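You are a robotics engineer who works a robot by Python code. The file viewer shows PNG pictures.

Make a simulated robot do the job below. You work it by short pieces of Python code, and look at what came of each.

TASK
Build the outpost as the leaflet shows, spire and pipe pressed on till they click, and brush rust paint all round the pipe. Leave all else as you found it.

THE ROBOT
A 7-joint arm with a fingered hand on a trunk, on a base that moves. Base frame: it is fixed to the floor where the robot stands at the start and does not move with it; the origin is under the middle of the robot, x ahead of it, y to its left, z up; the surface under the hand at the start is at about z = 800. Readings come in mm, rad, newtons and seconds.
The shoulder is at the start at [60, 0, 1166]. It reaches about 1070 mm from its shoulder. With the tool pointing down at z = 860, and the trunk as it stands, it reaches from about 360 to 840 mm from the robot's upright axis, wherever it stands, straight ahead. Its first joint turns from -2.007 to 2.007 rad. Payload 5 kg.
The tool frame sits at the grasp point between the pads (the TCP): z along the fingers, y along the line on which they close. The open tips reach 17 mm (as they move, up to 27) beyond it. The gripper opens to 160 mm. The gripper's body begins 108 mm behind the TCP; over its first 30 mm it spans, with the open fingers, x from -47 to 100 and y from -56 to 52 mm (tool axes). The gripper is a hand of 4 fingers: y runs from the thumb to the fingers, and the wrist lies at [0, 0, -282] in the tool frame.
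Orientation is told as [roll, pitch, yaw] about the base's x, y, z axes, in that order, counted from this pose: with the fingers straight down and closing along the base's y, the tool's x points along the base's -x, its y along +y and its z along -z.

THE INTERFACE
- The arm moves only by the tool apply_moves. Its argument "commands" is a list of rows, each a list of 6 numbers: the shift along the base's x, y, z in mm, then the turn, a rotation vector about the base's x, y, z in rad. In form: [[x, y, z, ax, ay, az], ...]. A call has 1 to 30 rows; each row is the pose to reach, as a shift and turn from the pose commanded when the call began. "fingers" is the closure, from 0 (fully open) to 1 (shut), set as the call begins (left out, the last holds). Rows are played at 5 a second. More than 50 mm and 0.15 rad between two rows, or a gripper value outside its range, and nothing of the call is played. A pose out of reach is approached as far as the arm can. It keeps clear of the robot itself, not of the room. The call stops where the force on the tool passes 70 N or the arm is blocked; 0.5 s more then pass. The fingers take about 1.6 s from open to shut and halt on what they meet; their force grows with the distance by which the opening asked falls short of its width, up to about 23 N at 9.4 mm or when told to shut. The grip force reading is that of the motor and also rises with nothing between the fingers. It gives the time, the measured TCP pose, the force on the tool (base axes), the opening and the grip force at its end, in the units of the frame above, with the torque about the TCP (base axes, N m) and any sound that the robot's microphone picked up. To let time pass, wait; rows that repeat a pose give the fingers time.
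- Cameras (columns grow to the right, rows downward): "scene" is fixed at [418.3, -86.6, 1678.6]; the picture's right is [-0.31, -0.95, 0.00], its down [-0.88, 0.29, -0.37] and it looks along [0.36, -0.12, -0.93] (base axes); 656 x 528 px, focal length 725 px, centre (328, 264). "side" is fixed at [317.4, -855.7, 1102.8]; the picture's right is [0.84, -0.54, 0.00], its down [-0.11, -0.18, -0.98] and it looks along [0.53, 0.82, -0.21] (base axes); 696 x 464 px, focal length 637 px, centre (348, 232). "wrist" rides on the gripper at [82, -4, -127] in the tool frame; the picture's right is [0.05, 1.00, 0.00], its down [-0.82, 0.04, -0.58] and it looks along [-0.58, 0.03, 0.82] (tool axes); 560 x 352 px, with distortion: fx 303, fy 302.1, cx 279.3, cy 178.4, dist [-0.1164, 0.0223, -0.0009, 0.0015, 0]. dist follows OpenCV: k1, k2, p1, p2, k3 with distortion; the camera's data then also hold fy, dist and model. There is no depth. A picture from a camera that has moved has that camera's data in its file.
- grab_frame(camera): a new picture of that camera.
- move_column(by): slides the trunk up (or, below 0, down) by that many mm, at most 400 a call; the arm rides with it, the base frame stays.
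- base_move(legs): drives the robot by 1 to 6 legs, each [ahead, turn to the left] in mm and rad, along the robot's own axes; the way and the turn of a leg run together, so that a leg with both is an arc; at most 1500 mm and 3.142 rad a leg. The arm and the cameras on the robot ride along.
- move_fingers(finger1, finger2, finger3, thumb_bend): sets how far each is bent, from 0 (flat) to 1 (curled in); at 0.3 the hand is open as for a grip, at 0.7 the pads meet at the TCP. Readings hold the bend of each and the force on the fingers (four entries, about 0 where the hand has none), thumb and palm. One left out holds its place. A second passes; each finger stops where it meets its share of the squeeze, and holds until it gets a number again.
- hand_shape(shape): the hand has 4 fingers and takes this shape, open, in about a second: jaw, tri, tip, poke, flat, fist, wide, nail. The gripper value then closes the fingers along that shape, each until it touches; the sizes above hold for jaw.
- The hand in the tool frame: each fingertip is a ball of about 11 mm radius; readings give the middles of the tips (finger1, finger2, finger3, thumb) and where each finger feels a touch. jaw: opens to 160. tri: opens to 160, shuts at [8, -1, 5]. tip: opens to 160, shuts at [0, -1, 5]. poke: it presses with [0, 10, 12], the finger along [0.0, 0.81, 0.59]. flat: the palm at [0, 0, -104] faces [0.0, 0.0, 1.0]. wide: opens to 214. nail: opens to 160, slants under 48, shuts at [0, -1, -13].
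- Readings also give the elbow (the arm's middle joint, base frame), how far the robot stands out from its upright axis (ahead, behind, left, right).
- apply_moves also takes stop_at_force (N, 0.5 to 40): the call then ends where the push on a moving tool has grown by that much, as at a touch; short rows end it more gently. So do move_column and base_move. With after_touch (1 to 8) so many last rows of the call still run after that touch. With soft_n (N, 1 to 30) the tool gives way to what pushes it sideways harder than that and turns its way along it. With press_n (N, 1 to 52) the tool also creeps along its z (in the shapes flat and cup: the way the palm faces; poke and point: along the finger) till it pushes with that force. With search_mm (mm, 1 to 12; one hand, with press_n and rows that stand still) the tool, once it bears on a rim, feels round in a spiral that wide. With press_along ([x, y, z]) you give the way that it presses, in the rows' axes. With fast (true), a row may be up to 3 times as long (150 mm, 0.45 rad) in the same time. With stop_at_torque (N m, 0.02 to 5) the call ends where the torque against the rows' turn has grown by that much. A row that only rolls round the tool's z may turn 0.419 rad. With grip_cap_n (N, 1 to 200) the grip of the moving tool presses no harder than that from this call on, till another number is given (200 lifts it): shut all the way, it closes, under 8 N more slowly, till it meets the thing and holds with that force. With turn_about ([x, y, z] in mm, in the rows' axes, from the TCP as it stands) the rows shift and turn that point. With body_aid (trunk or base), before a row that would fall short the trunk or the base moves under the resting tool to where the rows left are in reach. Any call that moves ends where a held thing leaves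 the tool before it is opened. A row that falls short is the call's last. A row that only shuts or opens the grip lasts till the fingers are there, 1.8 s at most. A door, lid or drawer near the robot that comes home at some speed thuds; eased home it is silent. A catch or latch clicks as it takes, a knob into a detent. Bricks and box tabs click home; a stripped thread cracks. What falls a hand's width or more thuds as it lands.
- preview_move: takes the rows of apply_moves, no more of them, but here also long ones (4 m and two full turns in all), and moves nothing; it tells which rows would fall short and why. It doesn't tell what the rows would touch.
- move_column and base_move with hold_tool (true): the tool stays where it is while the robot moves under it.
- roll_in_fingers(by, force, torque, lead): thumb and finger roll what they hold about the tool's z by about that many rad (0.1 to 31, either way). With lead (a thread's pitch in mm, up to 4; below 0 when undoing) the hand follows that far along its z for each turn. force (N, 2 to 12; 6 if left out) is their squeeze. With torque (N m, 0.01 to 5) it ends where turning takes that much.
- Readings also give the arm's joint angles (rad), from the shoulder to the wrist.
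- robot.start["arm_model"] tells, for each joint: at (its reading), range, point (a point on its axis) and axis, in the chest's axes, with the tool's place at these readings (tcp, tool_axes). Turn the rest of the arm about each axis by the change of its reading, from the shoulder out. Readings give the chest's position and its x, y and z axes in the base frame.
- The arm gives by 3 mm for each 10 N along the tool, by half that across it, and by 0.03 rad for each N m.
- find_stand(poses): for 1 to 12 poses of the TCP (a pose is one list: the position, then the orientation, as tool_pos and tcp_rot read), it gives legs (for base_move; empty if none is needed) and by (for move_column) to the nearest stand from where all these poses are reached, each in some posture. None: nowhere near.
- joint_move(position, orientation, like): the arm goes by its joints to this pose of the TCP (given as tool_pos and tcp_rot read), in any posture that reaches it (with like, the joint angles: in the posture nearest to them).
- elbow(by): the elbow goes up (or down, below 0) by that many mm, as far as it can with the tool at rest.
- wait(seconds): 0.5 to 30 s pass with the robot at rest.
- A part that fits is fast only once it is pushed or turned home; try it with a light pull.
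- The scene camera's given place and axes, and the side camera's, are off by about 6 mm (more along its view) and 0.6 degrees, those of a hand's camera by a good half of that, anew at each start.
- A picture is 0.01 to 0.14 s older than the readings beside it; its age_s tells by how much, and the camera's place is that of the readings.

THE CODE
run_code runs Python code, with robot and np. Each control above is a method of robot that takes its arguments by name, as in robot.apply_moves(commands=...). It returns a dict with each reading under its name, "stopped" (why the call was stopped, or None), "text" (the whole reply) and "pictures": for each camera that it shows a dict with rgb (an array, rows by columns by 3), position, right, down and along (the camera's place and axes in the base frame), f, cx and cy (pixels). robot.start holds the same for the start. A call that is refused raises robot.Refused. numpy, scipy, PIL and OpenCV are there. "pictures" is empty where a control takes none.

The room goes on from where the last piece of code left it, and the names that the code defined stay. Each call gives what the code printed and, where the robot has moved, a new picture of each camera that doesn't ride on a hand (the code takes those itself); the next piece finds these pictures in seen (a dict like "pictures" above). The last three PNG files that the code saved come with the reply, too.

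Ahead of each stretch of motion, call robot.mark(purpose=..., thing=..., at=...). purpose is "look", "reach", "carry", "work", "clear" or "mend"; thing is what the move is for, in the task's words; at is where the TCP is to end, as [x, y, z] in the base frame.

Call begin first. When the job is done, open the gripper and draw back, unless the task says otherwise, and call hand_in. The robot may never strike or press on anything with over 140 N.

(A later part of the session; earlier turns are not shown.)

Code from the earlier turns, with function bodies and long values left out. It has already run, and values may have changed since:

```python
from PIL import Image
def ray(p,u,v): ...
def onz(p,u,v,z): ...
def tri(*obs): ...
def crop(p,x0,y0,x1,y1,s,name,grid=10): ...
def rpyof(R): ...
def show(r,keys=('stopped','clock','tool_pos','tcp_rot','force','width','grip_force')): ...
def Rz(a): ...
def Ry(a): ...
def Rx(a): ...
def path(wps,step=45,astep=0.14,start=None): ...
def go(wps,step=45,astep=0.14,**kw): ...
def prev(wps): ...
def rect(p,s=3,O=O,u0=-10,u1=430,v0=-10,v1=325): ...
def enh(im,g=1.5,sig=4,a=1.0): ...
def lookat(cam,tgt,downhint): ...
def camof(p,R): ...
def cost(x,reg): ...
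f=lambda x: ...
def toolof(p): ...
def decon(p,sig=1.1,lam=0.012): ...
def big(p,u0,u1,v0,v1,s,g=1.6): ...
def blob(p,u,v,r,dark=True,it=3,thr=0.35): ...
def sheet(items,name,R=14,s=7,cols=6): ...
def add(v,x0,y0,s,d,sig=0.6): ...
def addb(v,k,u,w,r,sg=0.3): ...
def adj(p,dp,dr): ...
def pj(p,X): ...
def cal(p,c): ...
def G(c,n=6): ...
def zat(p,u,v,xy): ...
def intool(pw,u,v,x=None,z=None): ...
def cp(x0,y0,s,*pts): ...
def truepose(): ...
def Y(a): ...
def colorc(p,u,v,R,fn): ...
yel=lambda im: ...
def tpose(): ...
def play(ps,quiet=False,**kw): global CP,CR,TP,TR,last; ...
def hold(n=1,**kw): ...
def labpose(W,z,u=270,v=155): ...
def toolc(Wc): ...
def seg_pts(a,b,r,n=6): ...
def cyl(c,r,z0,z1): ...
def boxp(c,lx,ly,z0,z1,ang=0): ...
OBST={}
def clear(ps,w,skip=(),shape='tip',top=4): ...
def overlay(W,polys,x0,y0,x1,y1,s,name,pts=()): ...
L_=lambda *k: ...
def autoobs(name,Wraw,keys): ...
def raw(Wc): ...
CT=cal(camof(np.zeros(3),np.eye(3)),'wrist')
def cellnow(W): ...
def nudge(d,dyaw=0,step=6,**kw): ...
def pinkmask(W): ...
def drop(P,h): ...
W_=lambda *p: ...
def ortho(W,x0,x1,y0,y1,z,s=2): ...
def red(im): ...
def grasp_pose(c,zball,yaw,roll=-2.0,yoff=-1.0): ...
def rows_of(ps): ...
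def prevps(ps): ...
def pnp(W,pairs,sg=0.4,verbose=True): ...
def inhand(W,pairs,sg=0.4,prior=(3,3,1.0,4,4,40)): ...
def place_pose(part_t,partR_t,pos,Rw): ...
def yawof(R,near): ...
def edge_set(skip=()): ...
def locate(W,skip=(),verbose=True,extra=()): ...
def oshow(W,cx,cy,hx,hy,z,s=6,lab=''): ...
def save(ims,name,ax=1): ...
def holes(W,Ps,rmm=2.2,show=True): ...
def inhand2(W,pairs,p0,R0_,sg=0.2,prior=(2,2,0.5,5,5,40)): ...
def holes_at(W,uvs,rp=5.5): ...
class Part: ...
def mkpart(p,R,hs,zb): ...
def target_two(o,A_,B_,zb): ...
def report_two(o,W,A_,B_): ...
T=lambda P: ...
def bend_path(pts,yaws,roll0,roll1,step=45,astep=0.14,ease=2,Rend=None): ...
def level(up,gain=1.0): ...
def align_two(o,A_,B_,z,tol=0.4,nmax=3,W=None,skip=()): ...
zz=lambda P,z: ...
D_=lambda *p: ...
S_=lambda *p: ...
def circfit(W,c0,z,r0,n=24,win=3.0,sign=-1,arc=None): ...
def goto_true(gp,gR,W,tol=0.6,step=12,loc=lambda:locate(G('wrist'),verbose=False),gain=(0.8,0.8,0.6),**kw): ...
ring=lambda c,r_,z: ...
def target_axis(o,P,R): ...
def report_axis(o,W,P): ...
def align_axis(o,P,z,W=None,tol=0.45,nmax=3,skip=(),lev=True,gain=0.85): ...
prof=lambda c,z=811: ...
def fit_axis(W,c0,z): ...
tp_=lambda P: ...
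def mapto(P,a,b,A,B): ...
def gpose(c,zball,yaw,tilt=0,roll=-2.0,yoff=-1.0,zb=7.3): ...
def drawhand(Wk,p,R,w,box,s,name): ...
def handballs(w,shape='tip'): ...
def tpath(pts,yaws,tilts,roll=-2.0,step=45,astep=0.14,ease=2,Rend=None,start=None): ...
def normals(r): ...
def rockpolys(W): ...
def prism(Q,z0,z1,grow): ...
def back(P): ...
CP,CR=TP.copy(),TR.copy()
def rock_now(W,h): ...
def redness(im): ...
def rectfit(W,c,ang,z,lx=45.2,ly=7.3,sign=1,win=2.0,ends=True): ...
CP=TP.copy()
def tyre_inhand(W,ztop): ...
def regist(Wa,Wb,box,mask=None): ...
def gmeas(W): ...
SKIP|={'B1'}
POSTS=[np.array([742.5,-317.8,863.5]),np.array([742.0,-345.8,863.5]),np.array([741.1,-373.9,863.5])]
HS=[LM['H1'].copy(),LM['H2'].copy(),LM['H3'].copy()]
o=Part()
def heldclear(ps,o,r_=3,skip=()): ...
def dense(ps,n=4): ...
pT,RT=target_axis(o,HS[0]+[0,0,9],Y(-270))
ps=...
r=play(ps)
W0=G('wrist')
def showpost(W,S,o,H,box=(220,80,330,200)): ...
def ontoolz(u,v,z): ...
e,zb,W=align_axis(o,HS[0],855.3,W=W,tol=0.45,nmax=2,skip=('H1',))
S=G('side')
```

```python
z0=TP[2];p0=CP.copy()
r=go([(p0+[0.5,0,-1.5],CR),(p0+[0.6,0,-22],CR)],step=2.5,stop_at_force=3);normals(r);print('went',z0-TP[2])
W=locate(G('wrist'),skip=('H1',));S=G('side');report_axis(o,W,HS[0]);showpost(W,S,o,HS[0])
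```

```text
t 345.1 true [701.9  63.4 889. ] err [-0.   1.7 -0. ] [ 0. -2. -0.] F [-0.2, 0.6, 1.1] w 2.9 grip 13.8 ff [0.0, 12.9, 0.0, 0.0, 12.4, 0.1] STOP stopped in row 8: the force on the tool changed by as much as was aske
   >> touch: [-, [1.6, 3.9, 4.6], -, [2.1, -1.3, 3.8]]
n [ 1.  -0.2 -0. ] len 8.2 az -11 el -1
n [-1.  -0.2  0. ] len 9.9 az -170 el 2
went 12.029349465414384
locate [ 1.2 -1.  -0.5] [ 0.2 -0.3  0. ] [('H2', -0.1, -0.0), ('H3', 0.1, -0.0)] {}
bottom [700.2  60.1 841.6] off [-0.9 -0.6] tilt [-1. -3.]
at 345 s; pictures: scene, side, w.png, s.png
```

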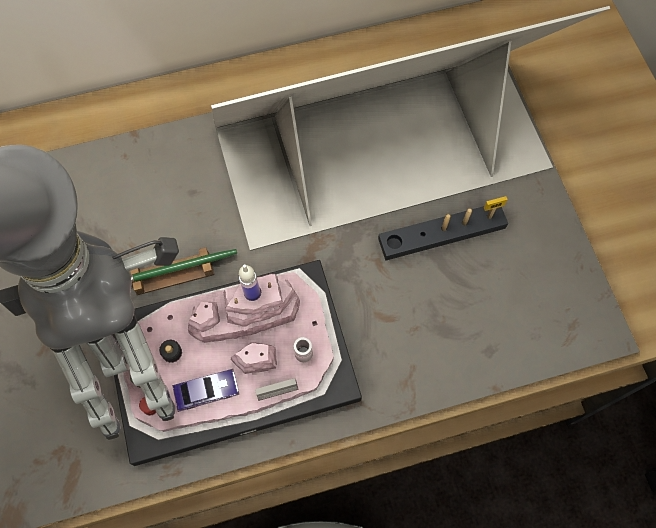

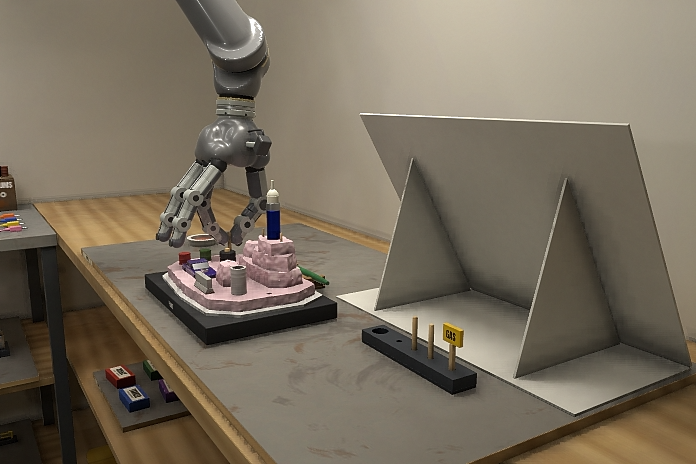

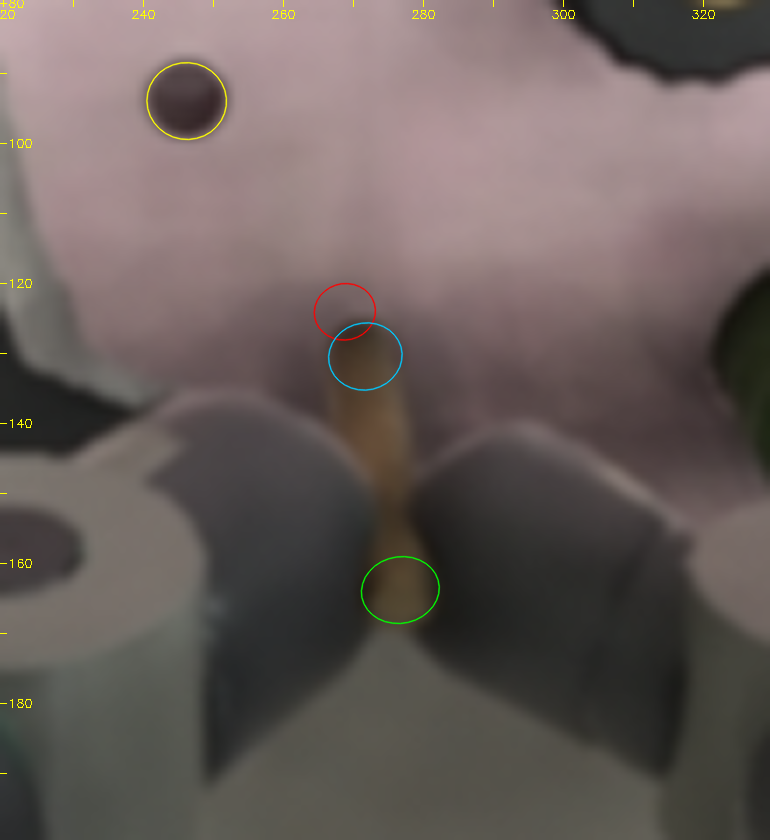

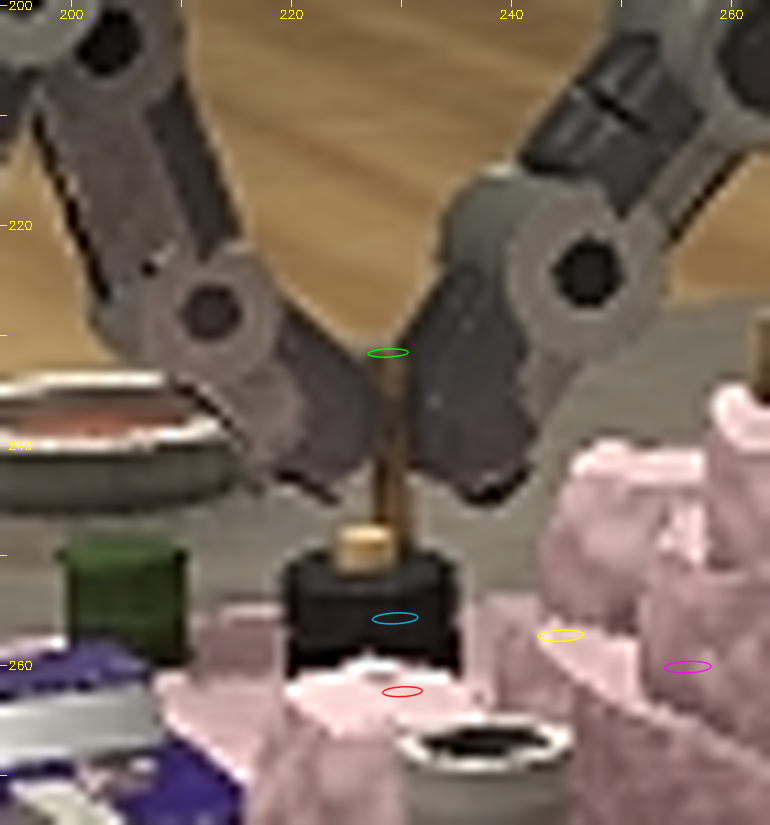

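```python
robot.mark(purpose='work',thing='post',at=[float(v) for v in TP-[0,0,1]])
z0=TP[2];cp0=CP.copy()
r=play([(CP+[-0.5,-0.3,0],CR)]*3,press_n=5,press_along=[0,0,-1]);normals(r);print('went',z0-TP[2]);print(r['fingertips'])
W=locate(G('wrist'),skip=('H1',));S=G('side');report_axis(o,W,HS[0]);showpost(W,S,o,HS[0])
```

```text
t 345.9 true [702.4  63.2 887.8] err [0. 0. 0.] [-0. -4. -1.] F [0.0, 0.9, 4.2] w 2.9 grip 13.5 ff [0.0, 13.2, 0.1, 0.1, 12.7, 0.1] 
   >> mean force: [-0.49, 0.43, 4.17]
   >> touch: [-, [1.6, 4.7, 5.3], -, [2.0, -1.3, 4.1]]
n [ 1.  -0.2 -0.1] len 7.4 az -12 el -5
n [-1.  -0.2 -0. ] len 9.9 az -170 el 0
went 1.172249454119651
[[30.1, 93.8, 5.0], [0.1, 11.9, 5.3], [-30.2, 95.0, 5.2], [0.3, -11.0, 3.0]]
locate [ 0.6 -1.5 -0.3] [ 0.2 -0.2  0.1] [('H2', -0.1, 0.1), ('H3', 0.1, -0.1)] {}
bottom [700.2  59.4 840.6] off [-1.  0.] tilt [-4. -2.]
at 346 s; pictures: scene, side, w.png, s.png
```

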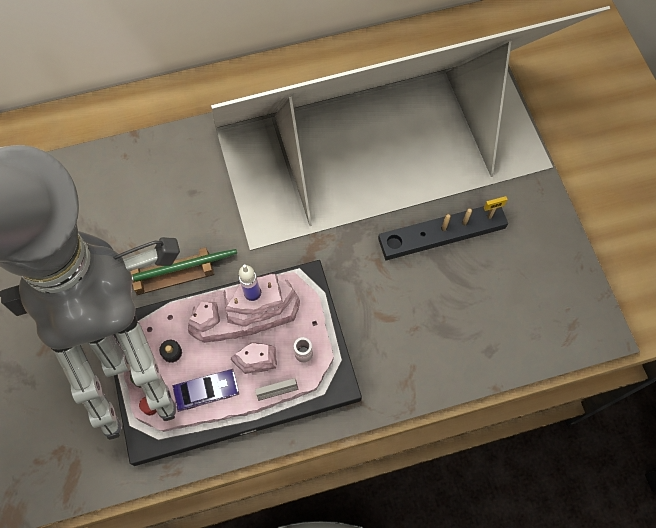

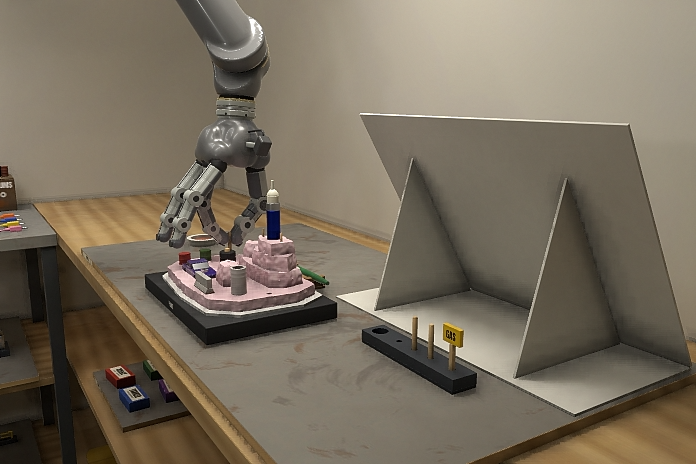

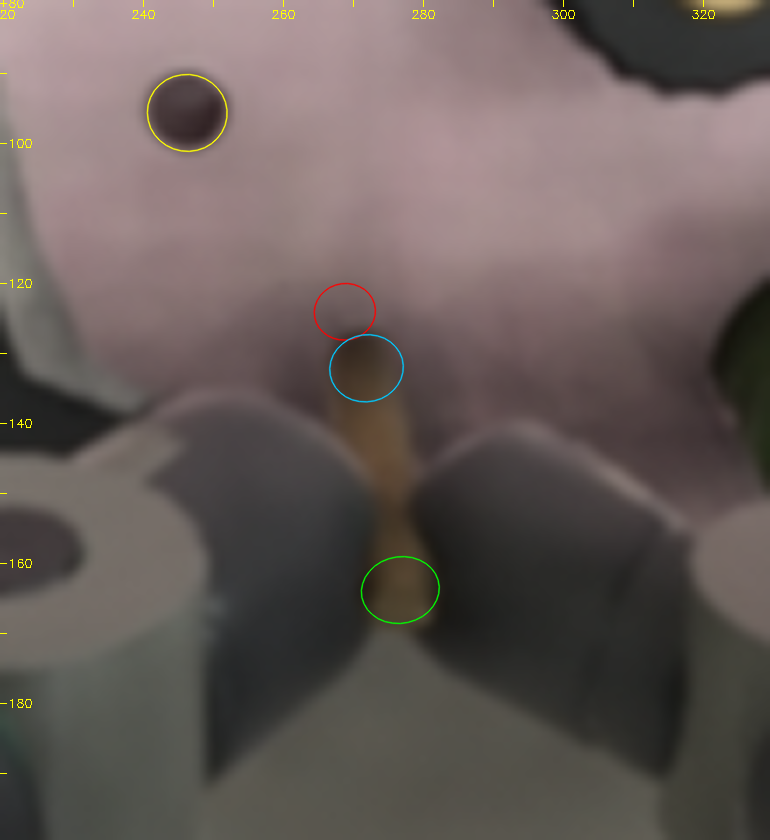

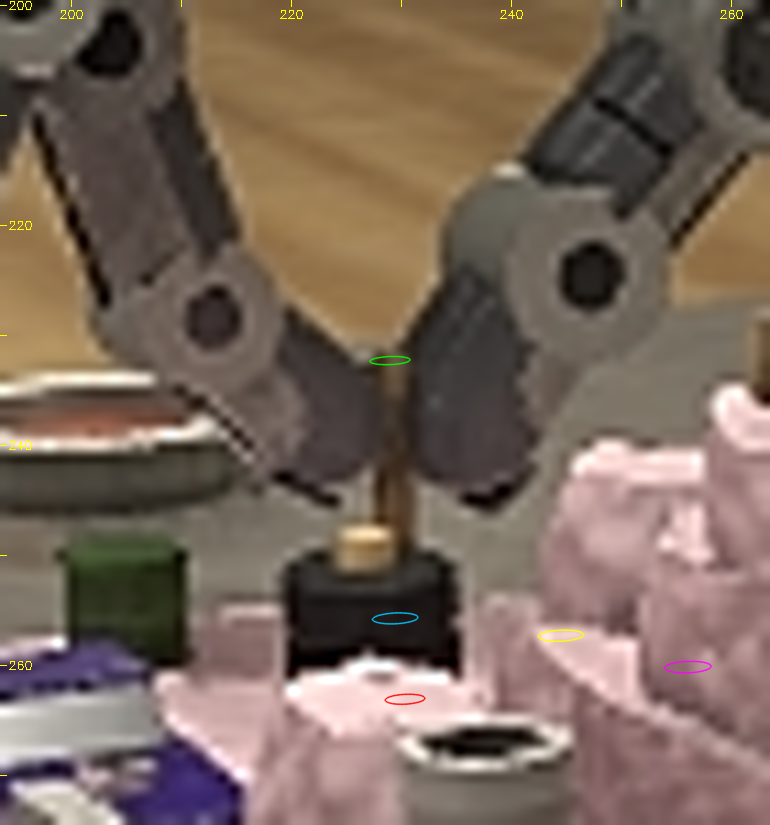

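```python
robot.mark(purpose='clear',thing='post',at=[float(v) for v in TP+[0,0,35]])
OBST['p1']=cyl(HS[0],3,852.7,891);SKIP.add('H1')
r=hold(1,fingers=0.87)
gp,gR=gpose(POSTS[1],856,-270,0,roll=-2.5,yoff=2.3);hp=gp+[0,0,32]
ps0=path([(CP+[0,0,30],CR)],step=15)
ps=tpath([(706,50,955),(720,5,1005),(728,-90,1030),(725,-200,1020),(733,-305,960),hp+[0,4,20],hp],[-270]*8,[0]*8,roll=-2.5,Rend=gR,step=42,start=ps0[-1])
clear(ps0,20);clear(dense(ps0+ps)[4:],20);print(len(ps))
r=play(ps0,quiet=True)
robot.mark(purpose='reach',thing='post',at=[float(v) for v in gp])
r=play(ps)
W=G('wrist');S=G('side')
def showrack(W,S,box=(200,60,340,200)):
    overlay(W,[ring(p,2.8,p[2]) for p in POSTS]+[ring(p,3.2,825.3) for p in POSTS],*box,6,'w.png')
    overlay(S,[ring(p,2.8,p[2]) for p in POSTS]+[ring(p,3.2,825.3) for p in POSTS],370,270,480,380,6,'s.png')
showrack(W,S);crop(S,180,200,280,290,7,'s2.png')
```

```text
t 347.8 true [702.4  63.3 887.7] err [ 0.   0.1 -0.1] [-0. -4. -1.] F [-0.3, 1.2, 0.2] w 21.4 grip 0.1 ff [0.0, 0.0, 0.1, 0.0, 0.0, 0.1] 
   >> mean force: [0.27, -0.02, 0.96]
clearance [('p1', 6.8), ('green', 23.0), ('red', 28.9), ('foam', 30.8)]
clearance [('stand', 19.7), ('post2', 20.1), ('p1', 22.2), ('tower', 25.4)]
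15
t 352.2 true [ 742.1 -347.   893.6] err [-2.5 -1.2 -1.6] [ 1.  4. -0.] F [0.3, 0.3, 1.1] w 22.1 grip 0.0 ff [0.1, 0.1, 0.0, 0.0, 0.0, 0.1]
at 352 s; pictures: scene, side, w.png, s.png, s2.png
```

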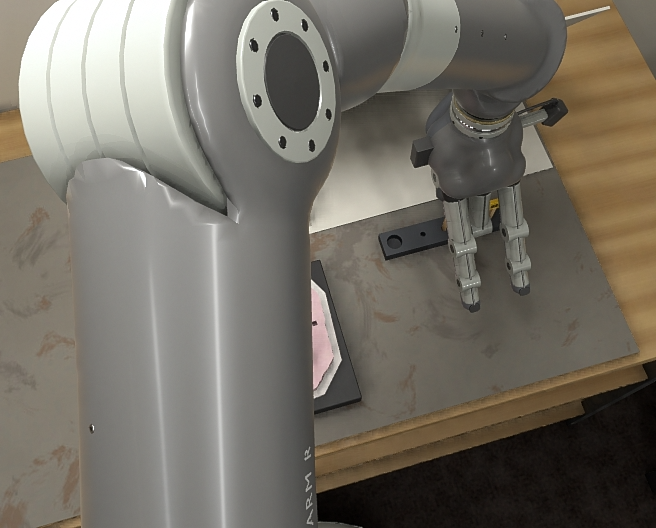

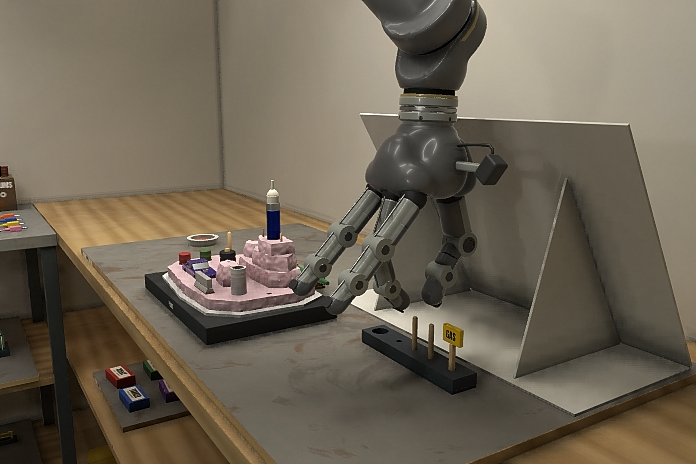

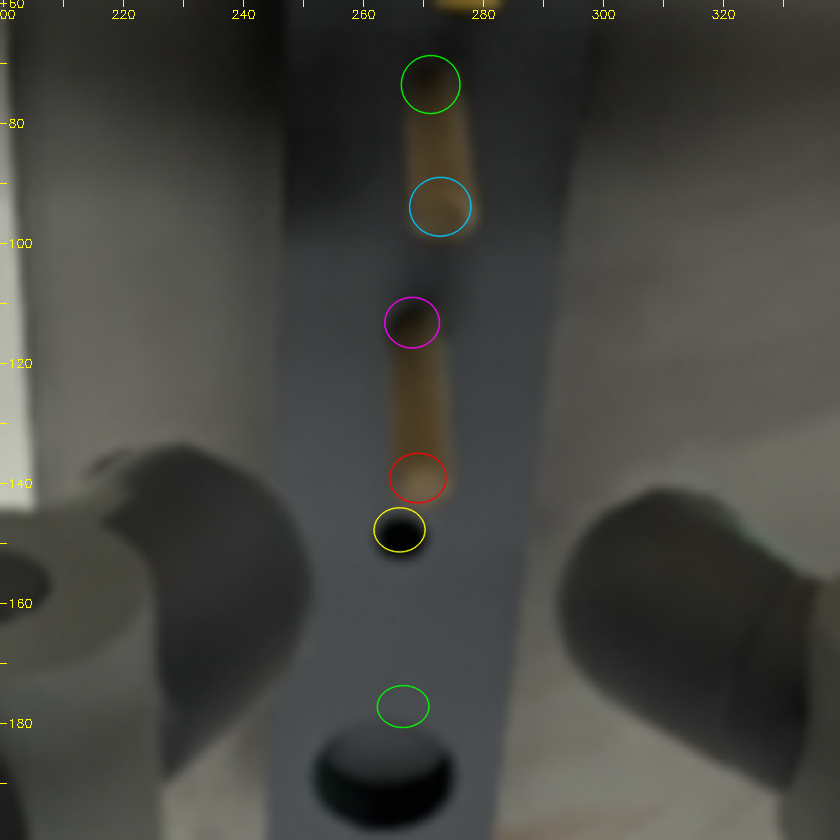

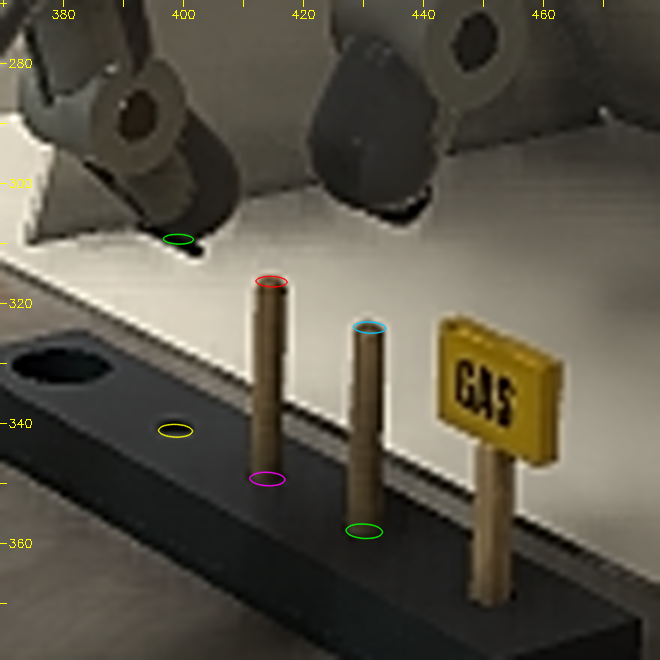

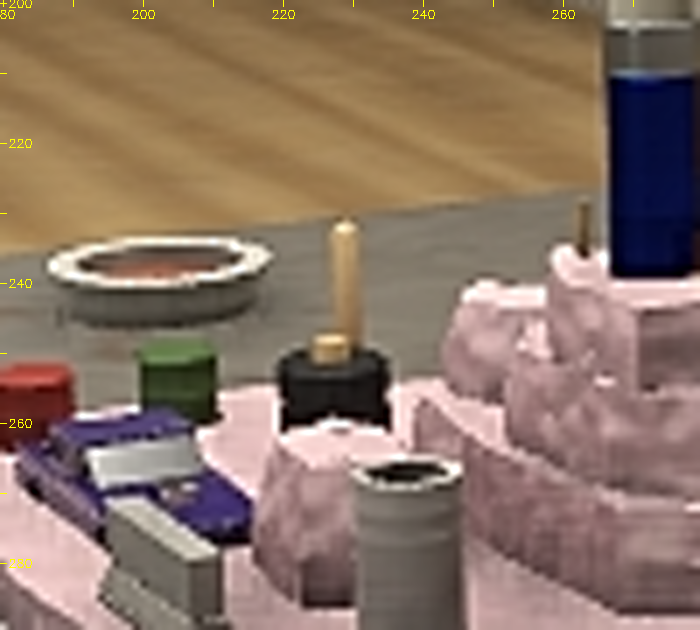

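```python
def down_to_post(W,u,v,ztop=863.5):
    c=onz(W,u,v,ztop);p,R=toolc(W);g=np.array([c[0],c[1],856.5])-R@np.array([0.5,2.3,7.3]);print('post',c,'shift',g-p)
    r=go([(CP+(g-p),CR)],step=12);W=G('wrist');p,R=toolc(W);print('post in tool (model)',R.T@(np.array([c[0],c[1],856.5])-p));return W,c
W,c=down_to_post(W,269.8,140.0);S=G('side');showrack(W,S,(220,100,330,200))
```

```text
post [ 741.5 -345.2  863.5] shift [  2.1   2.3 -29.9]
t 353.2 true [ 744.8 -344.9  863.5] err [-1.9 -1.4 -1.8] [ 1.  4. -1.] F [0.6, 0.8, -1.1] w 22.1 grip 0.0 ff [0.0, 0.0, 0.0, 0.0, 0.0, 0.1] 
post in tool (model) [0.3 2.9 7.2]
at 353 s; pictures: scene, side, w.png, s.png
```

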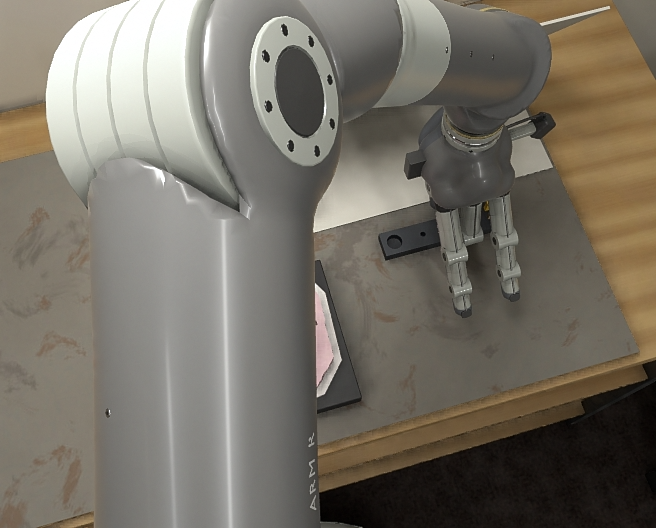

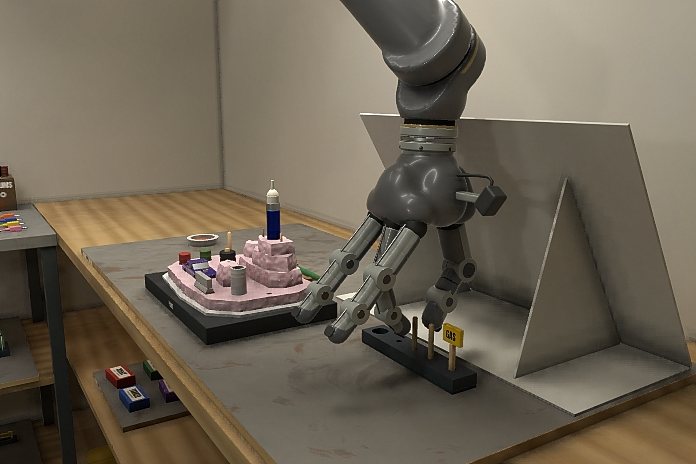

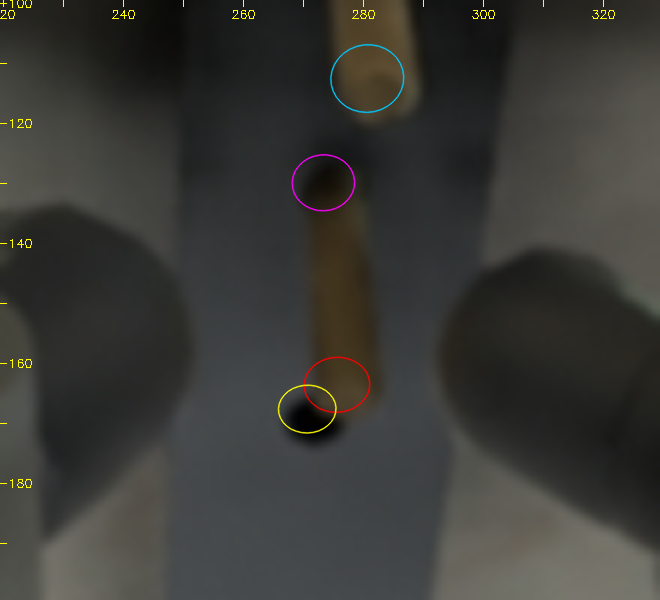

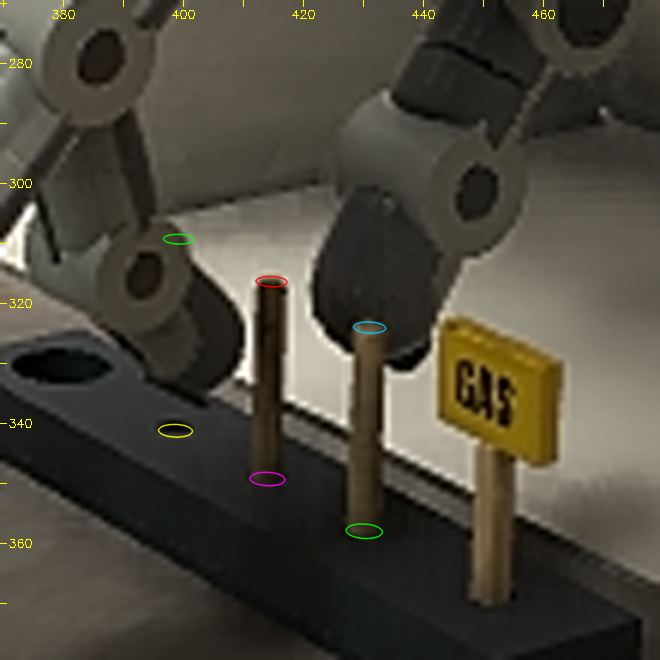

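```python
r=hold(1,fingers=1.0,grip_cap_n=14);normals(r);print(r['fingertips'])
ff=r['finger forces']
if ff[1]>8 and ff[4]>8:
    robot.mark(purpose='carry',thing='post',at=[float(HS[1][0]),float(HS[1][1]),889.0])
    p0=CP.copy();r=go([(p0+[0,0,14],CR),(p0+[-3,0,42],CR)],step=10);normals(r);print(r['fingertips'])
W=G('wrist');S=G('side')
crop(W,220,90,330,200,7,'w.png');crop(S,380,255,460,355,9,'s.png')
```

```text
t 354.9 true [ 744.7 -344.8  863.7] err [-2.1 -1.3 -1.7] [ 0.  4. -1.] F [-0.5, -0.2, -0.3] w 4.9 grip 14.1 ff [0.0, 11.0, 0.0, 0.0, 10.6, 0.0] 
   >> mean force: [-0.14, -0.12, 0.0]
   >> touch: [-, [1.2, 3.5, 5.4], -, [2.1, -2.8, 3.2]]
n [ 1.  -0.1 -0.1] len 8.9 az -9 el -7
n [-1.  -0.2  0.1] len 9.4 az -166 el 4
[[30.2, 110.3, -4.0], [-0.1, 12.3, 4.8], [-29.9, 111.7, -5.4], [-0.1, -11.9, 3.4]]
t 356.3 true [ 743.3 -344.1  906.7] err [-0.4 -0.6 -0.6] [-1.  1. -2.] F [-0.3, -0.3, -0.5] w 4.9 grip 14.0 ff [0.1, 10.9, 0.0, 0.1, 10.9, 0.1] 
   >> touch: [-, [1.9, 3.8, 4.8], -, [1.5, -2.2, 3.8]]
n [ 1.  -0.2 -0. ] len 8.7 az -13 el -2
n [-1.  -0.2  0. ] len 9.8 az -171 el 0
[[30.1, 95.0, 4.0], [-0.1, 12.3, 4.8], [-30.2, 95.8, 4.0], [-0.1, -11.9, 3.4]]
at 356 s; pictures: scene, side, w.png, s.png
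```

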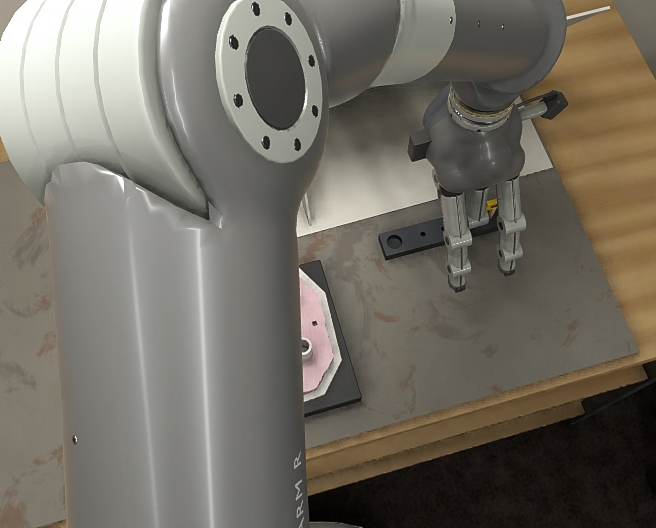

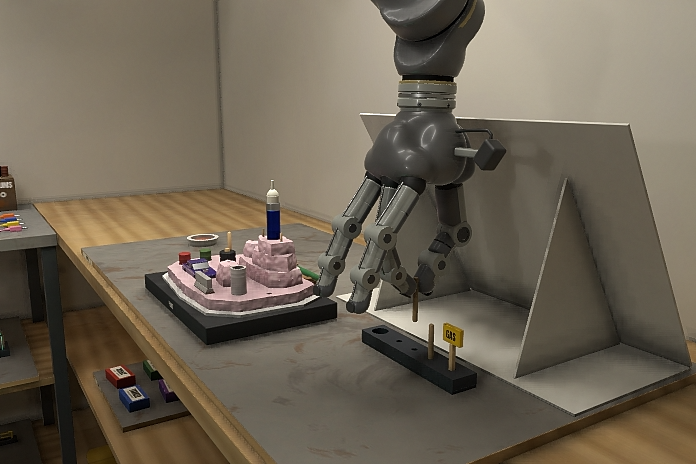

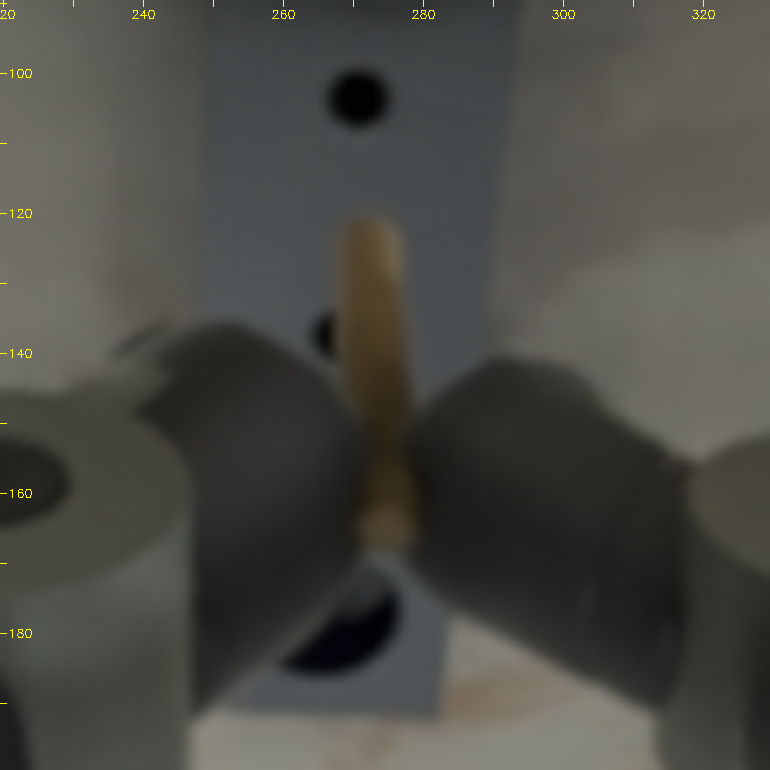

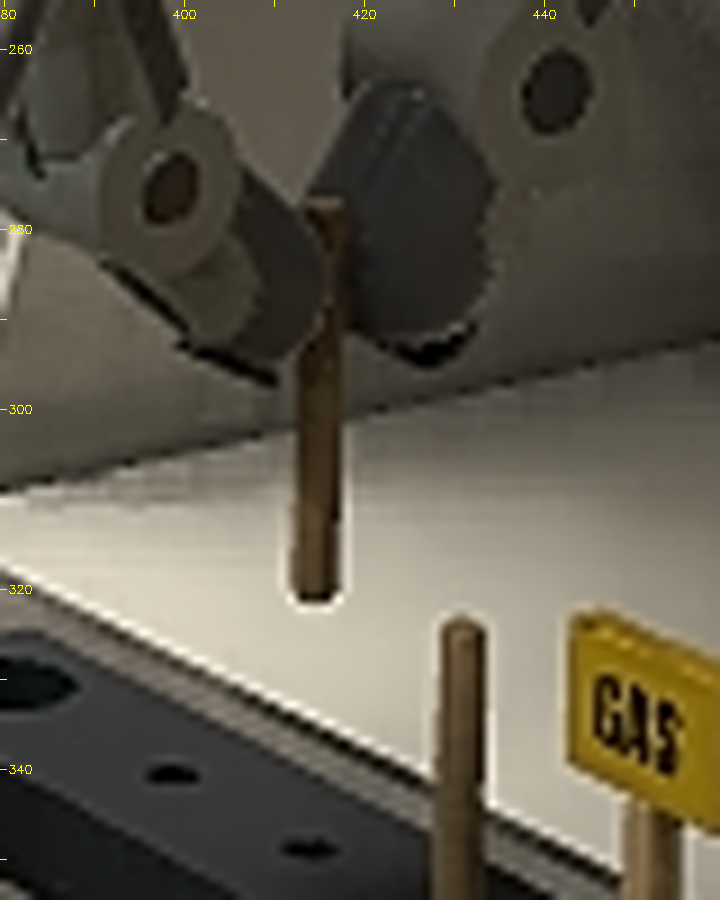

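```python
def postmodel(W,S,k,hpx,wt,wb,st,sb):
    hb=holes_at(W,[hpx])[0];Wp=pnp(W,[([*POSTS[k][:2],825.3],hb)])
    t_,e1=tri((Wp,*wt),(S,*st));b_,e2=tri((Wp,*wb),(S,*sb));print(t_,e1,b_,e2,np.linalg.norm(t_-b_))
    p,R=toolc(Wp);o=Part();o.top=R.T@(t_-p);o.bot=R.T@(b_-p);print(o.top,o.bot)
    o.top=ontoolz(*wt,o.top[2]+0.3);o.bot=ontoolz(*wb,o.bot[2]+0.3);print(o.top,o.bot);return o
o=postmodel(W,S,1,(270.6,103.6),(274.6,163.8),(272.4,123.9),(415.5,277.0),(414.5,320.8))
OBST.pop('post2',None)
for yaw in (-270,-262,-255,-280):
    pT,RT=target_axis(o,HS[1]+[0,0,9],Y(yaw));pI,RI=target_axis(o,HS[1]+[0,0,-13],Y(yaw))
    print(yaw,pT,np.degrees(rpyof(RT)));clear([(pT,RT),(pI,RI)],4);clear([(pI,RI)],20)
```

```text
pnp [ 0.5 -0.5 -0.2] [[-0.1, -0.1]]
[ 741.6 -346.5  908.3] [0.1 0.1] [ 741.7 -345.4  858.5] [0.4 0.4] 49.766841352772126
[ 1.9  2.3 -1.7] [ 0.7 -0.  48. ]
[ 1.8  2.3 -1.4] [ 0.2  0.2 48.3]
-270 [716.9  38.6 909.9] [ 2.4  1.8 90. ]
clearance [('red', 2.4), ('car', 6.8), ('p1', 7.0), ('peg', 13.1)]
clearance [('red', 2.4), ('car', 6.8), ('p1', 7.5), ('peg', 8.4)]
-262 [716.7  38.9 909.9] [ 2.4  1.8 98. ]
clearance [('red', 2.9), ('car', 6.8), ('p1', 8.9), ('peg', 12.1)]
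clearance [('red', 2.9), ('peg', 6.8), ('car', 6.8), ('p1', 10.1)]
-255 [716.4  39.1 909.9] [  2.4   1.8 105. ]
clearance [('red', 2.7), ('car', 6.7), ('p1', 10.4), ('peg', 11.4)]
clearance [('red', 2.7), ('peg', 5.8), ('car', 6.7), ('p1', 12.3)]
-280 [717.2  38.2 909.9] [ 2.4  1.8 80. ]
clearance [('p1', 3.9), ('car', 10.4), ('red', 12.7), ('peg', 14.4)]
clearance [('p1', 4.2), ('car', 10.4), ('peg', 10.8), ('red', 12.7)]
at 356 s; pictures: none, as the robot has not moved
```

```python
yaw=-276
pT,RT=target_axis(o,HS[1]+[0,0,9],Y(yaw));pI,RI=target_axis(o,HS[1]+[0,0,-13],Y(yaw));clear([(pT,RT),(pI,RI)],4);clear([(pI,RI)],20)
ps=tpath([(734,-312,968),(725,-215,1028),(729,-100,1038),(724,-10,1005),(pT[0]+1,pT[1]-6,pT[2]+38),pT+[0,0,1]],[-270,-270,-270,-271,-273,yaw,yaw],[0]*7,roll=-2.5,Rend=RT,step=40)
clear(dense(ps),4);heldclear(dense(ps),o)
if prevps(ps):
    r=play(ps);normals(r)
    W=locate(G('wrist'));S=G('side');report_axis(o,W,HS[1]);showpost(W,S,o,HS[1])
```

```text
clearance [('p1', 5.1), ('red', 7.6), ('car', 7.7), ('peg', 13.8)]
clearance [('p1', 5.5), ('red', 7.6), ('car', 7.7), ('peg', 9.8)]
clearance [('p1', 11.7), ('stand', 21.3), ('red', 27.3), ('peg', 29.9)]
held [('foam', 7.6), ('tower', 19.0), ('p1', 21.4), ('post3', 26.3)]
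every row is in reach
t 359.6 true [716.   39.3 911.3] err [-1.1  1.   0.3] [ 4.  2. -3.] F [-0.3, -0.1, 1.3] w 4.9 grip 13.9 ff [0.0, 10.7, 0.1, 0.0, 10.6, 0.1] 
   >> touch: [-, [2.4, 3.3, 5.2], -, [2.1, -2.2, 3.5]]
n [ 0.9 -0.4 -0.1] len 9.3 az -22 el -4
n [-1.  -0.1  0. ] len 9.9 az -173 el 2
locate [ 0.9 -0.5 -0.3] [ 0.2 -0.2 -0.1] [('H2', 0.1, -0.1), ('H3', -0.1, 0.1)] {}
bottom [714.5  37.5 862.7] off [ 0.2 -0.6] tilt [ 2. -3.]
at 360 s; pictures: scene, side, w.png, s.png
```

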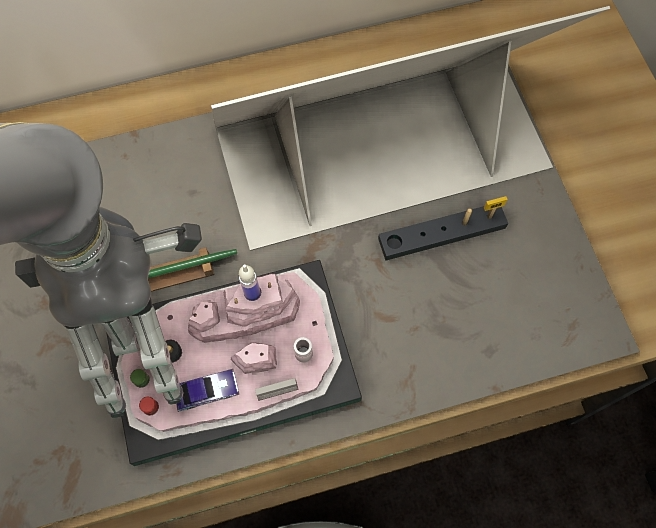

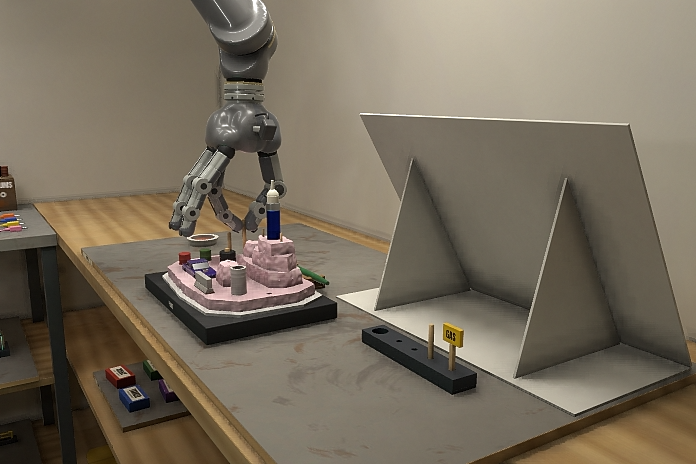

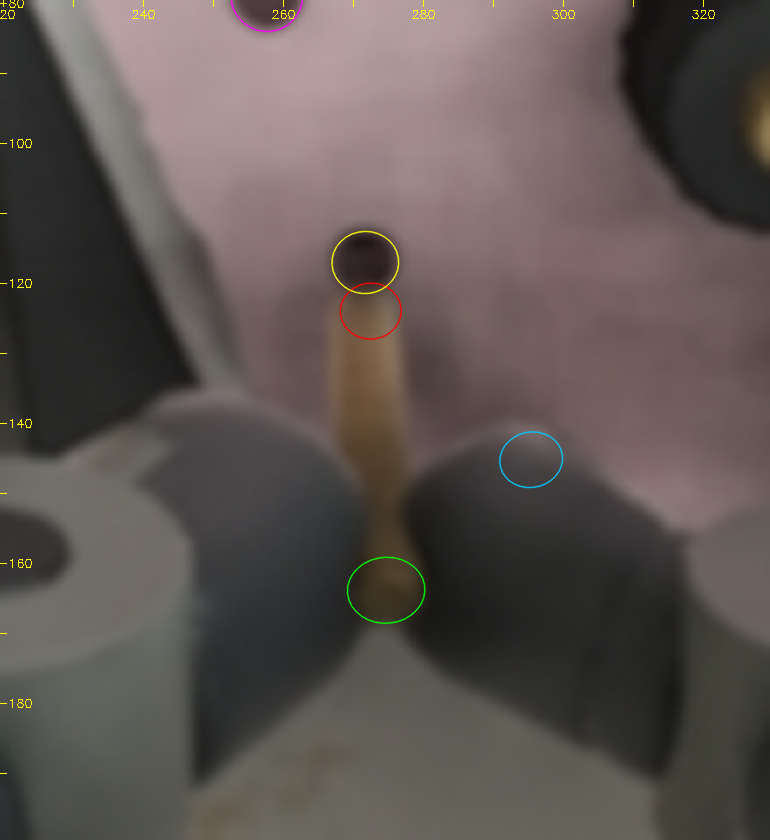

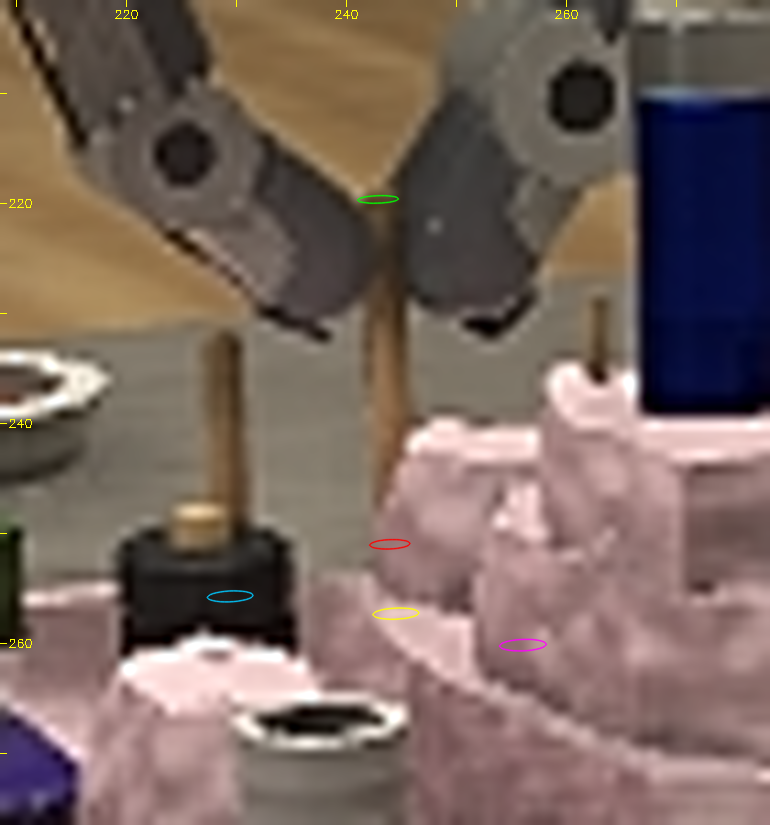

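```python
o.bot=ontoolz(271.8,124.0,o.bot[2])
e,zb,W=align_axis(o,HS[1],855.0,W=W,tol=0.75,nmax=2,skip=('H2',),lev=False)
S=G('side');showpost(W,S,o,HS[1])
def push_post(o,H,e,zb,key):
    z0=TP[2];p0=CP.copy();d=zb-841.0
    r=go([(p0+[0.5*e[0],0.5*e[1],-2],CR),(p0+[0.5*e[0],0.5*e[1],-d-4],CR)],step=2.5,stop_at_force=4);normals(r);print('went',z0-TP[2])
    W=locate(G('wrist'),skip=(key,));report_axis(o,W,H);return W
if np.linalg.norm(e)<0.8:
    W=push_post(o,HS[1],e,zb,'H2');S=G('side');showpost(W,S,o,HS[1])
```

```text
bottom [714.9  37.5 862.7] off [-0.1 -0.7] tilt [-6. -4.]
bottom [715.   35.  855.8] off [-0.3  1.8] tilt [-5. -6.]
bottom [715.3  36.2 855.6] off [-0.5  0.6] tilt [-6. -6.]
at 361 s; pictures: scene, side, w.png, s.png
```

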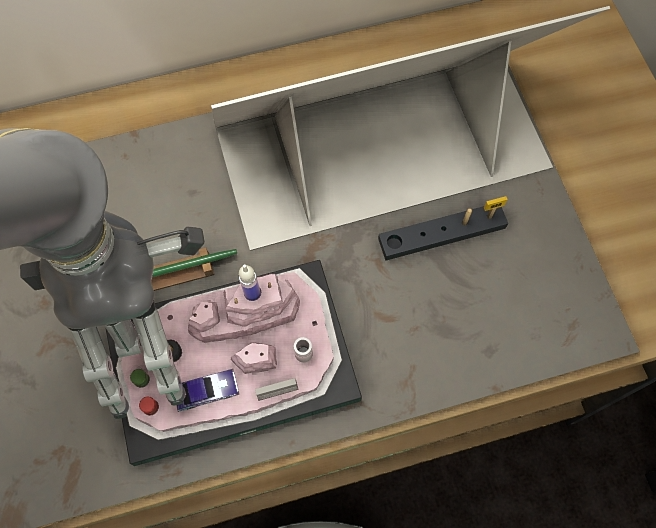

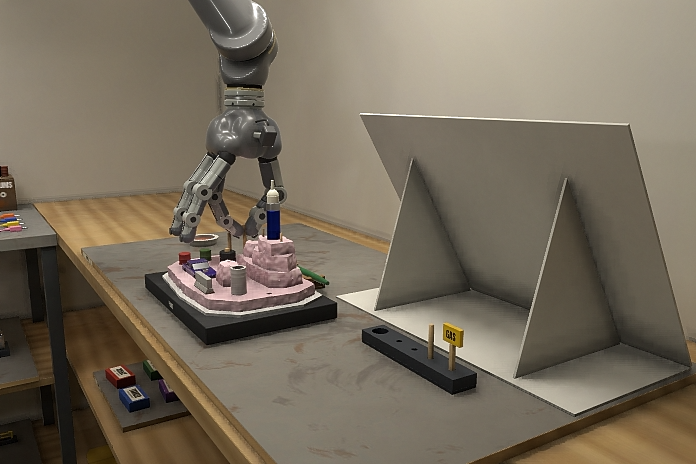

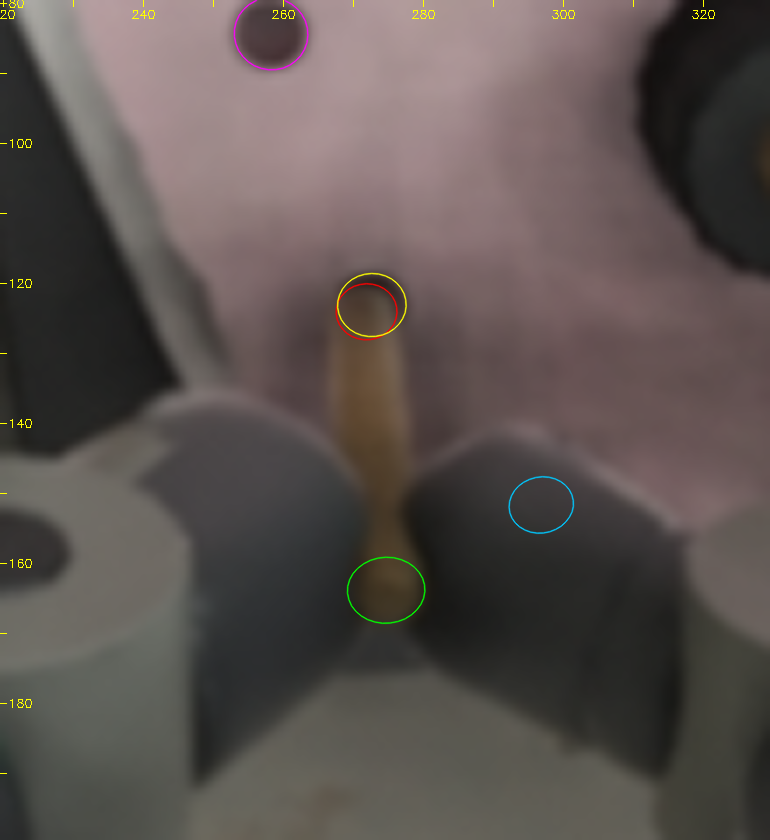

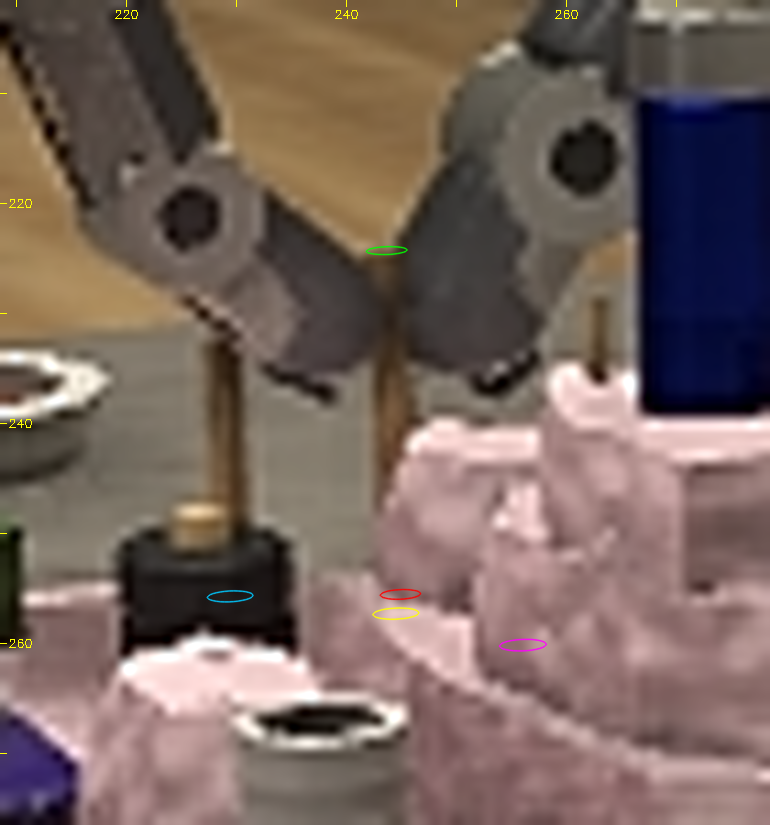

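```python
W=push_post(o,HS[1],e*1.4,zb,'H2');S=G('side');showpost(W,S,o,HS[1])
```

```text
t 363.2 true [714.6  38.8 889.2] err [-1.8 -0.8  0. ] [3. 1. 1.] F [-0.3, -0.8, 1.1] w 5.0 grip 13.7 ff [0.1, 12.0, 0.1, 0.0, 12.1, 0.1] STOP stopped in row 8: the force on the tool changed by as much as was aske
   >> touch: [-, [2.0, 3.7, 4.7], -, [1.3, -2.1, 4.3]]
n [ 1.  -0.3  0.1] len 7.9 az -16 el 4
n [-1.  -0.  -0.1] len 9.4 az -179 el -5
went 14.813024983136643
locate [ 1.5 -0.7 -0.2] [ 0.2 -0.3 -0.1] [('H3', -0.0, -0.0)] {}
bottom [714.1  36.8 840.8] off [0.6 0. ] tilt [-7. -4.]
at 363 s; pictures: scene, side, w.png, s.png
```

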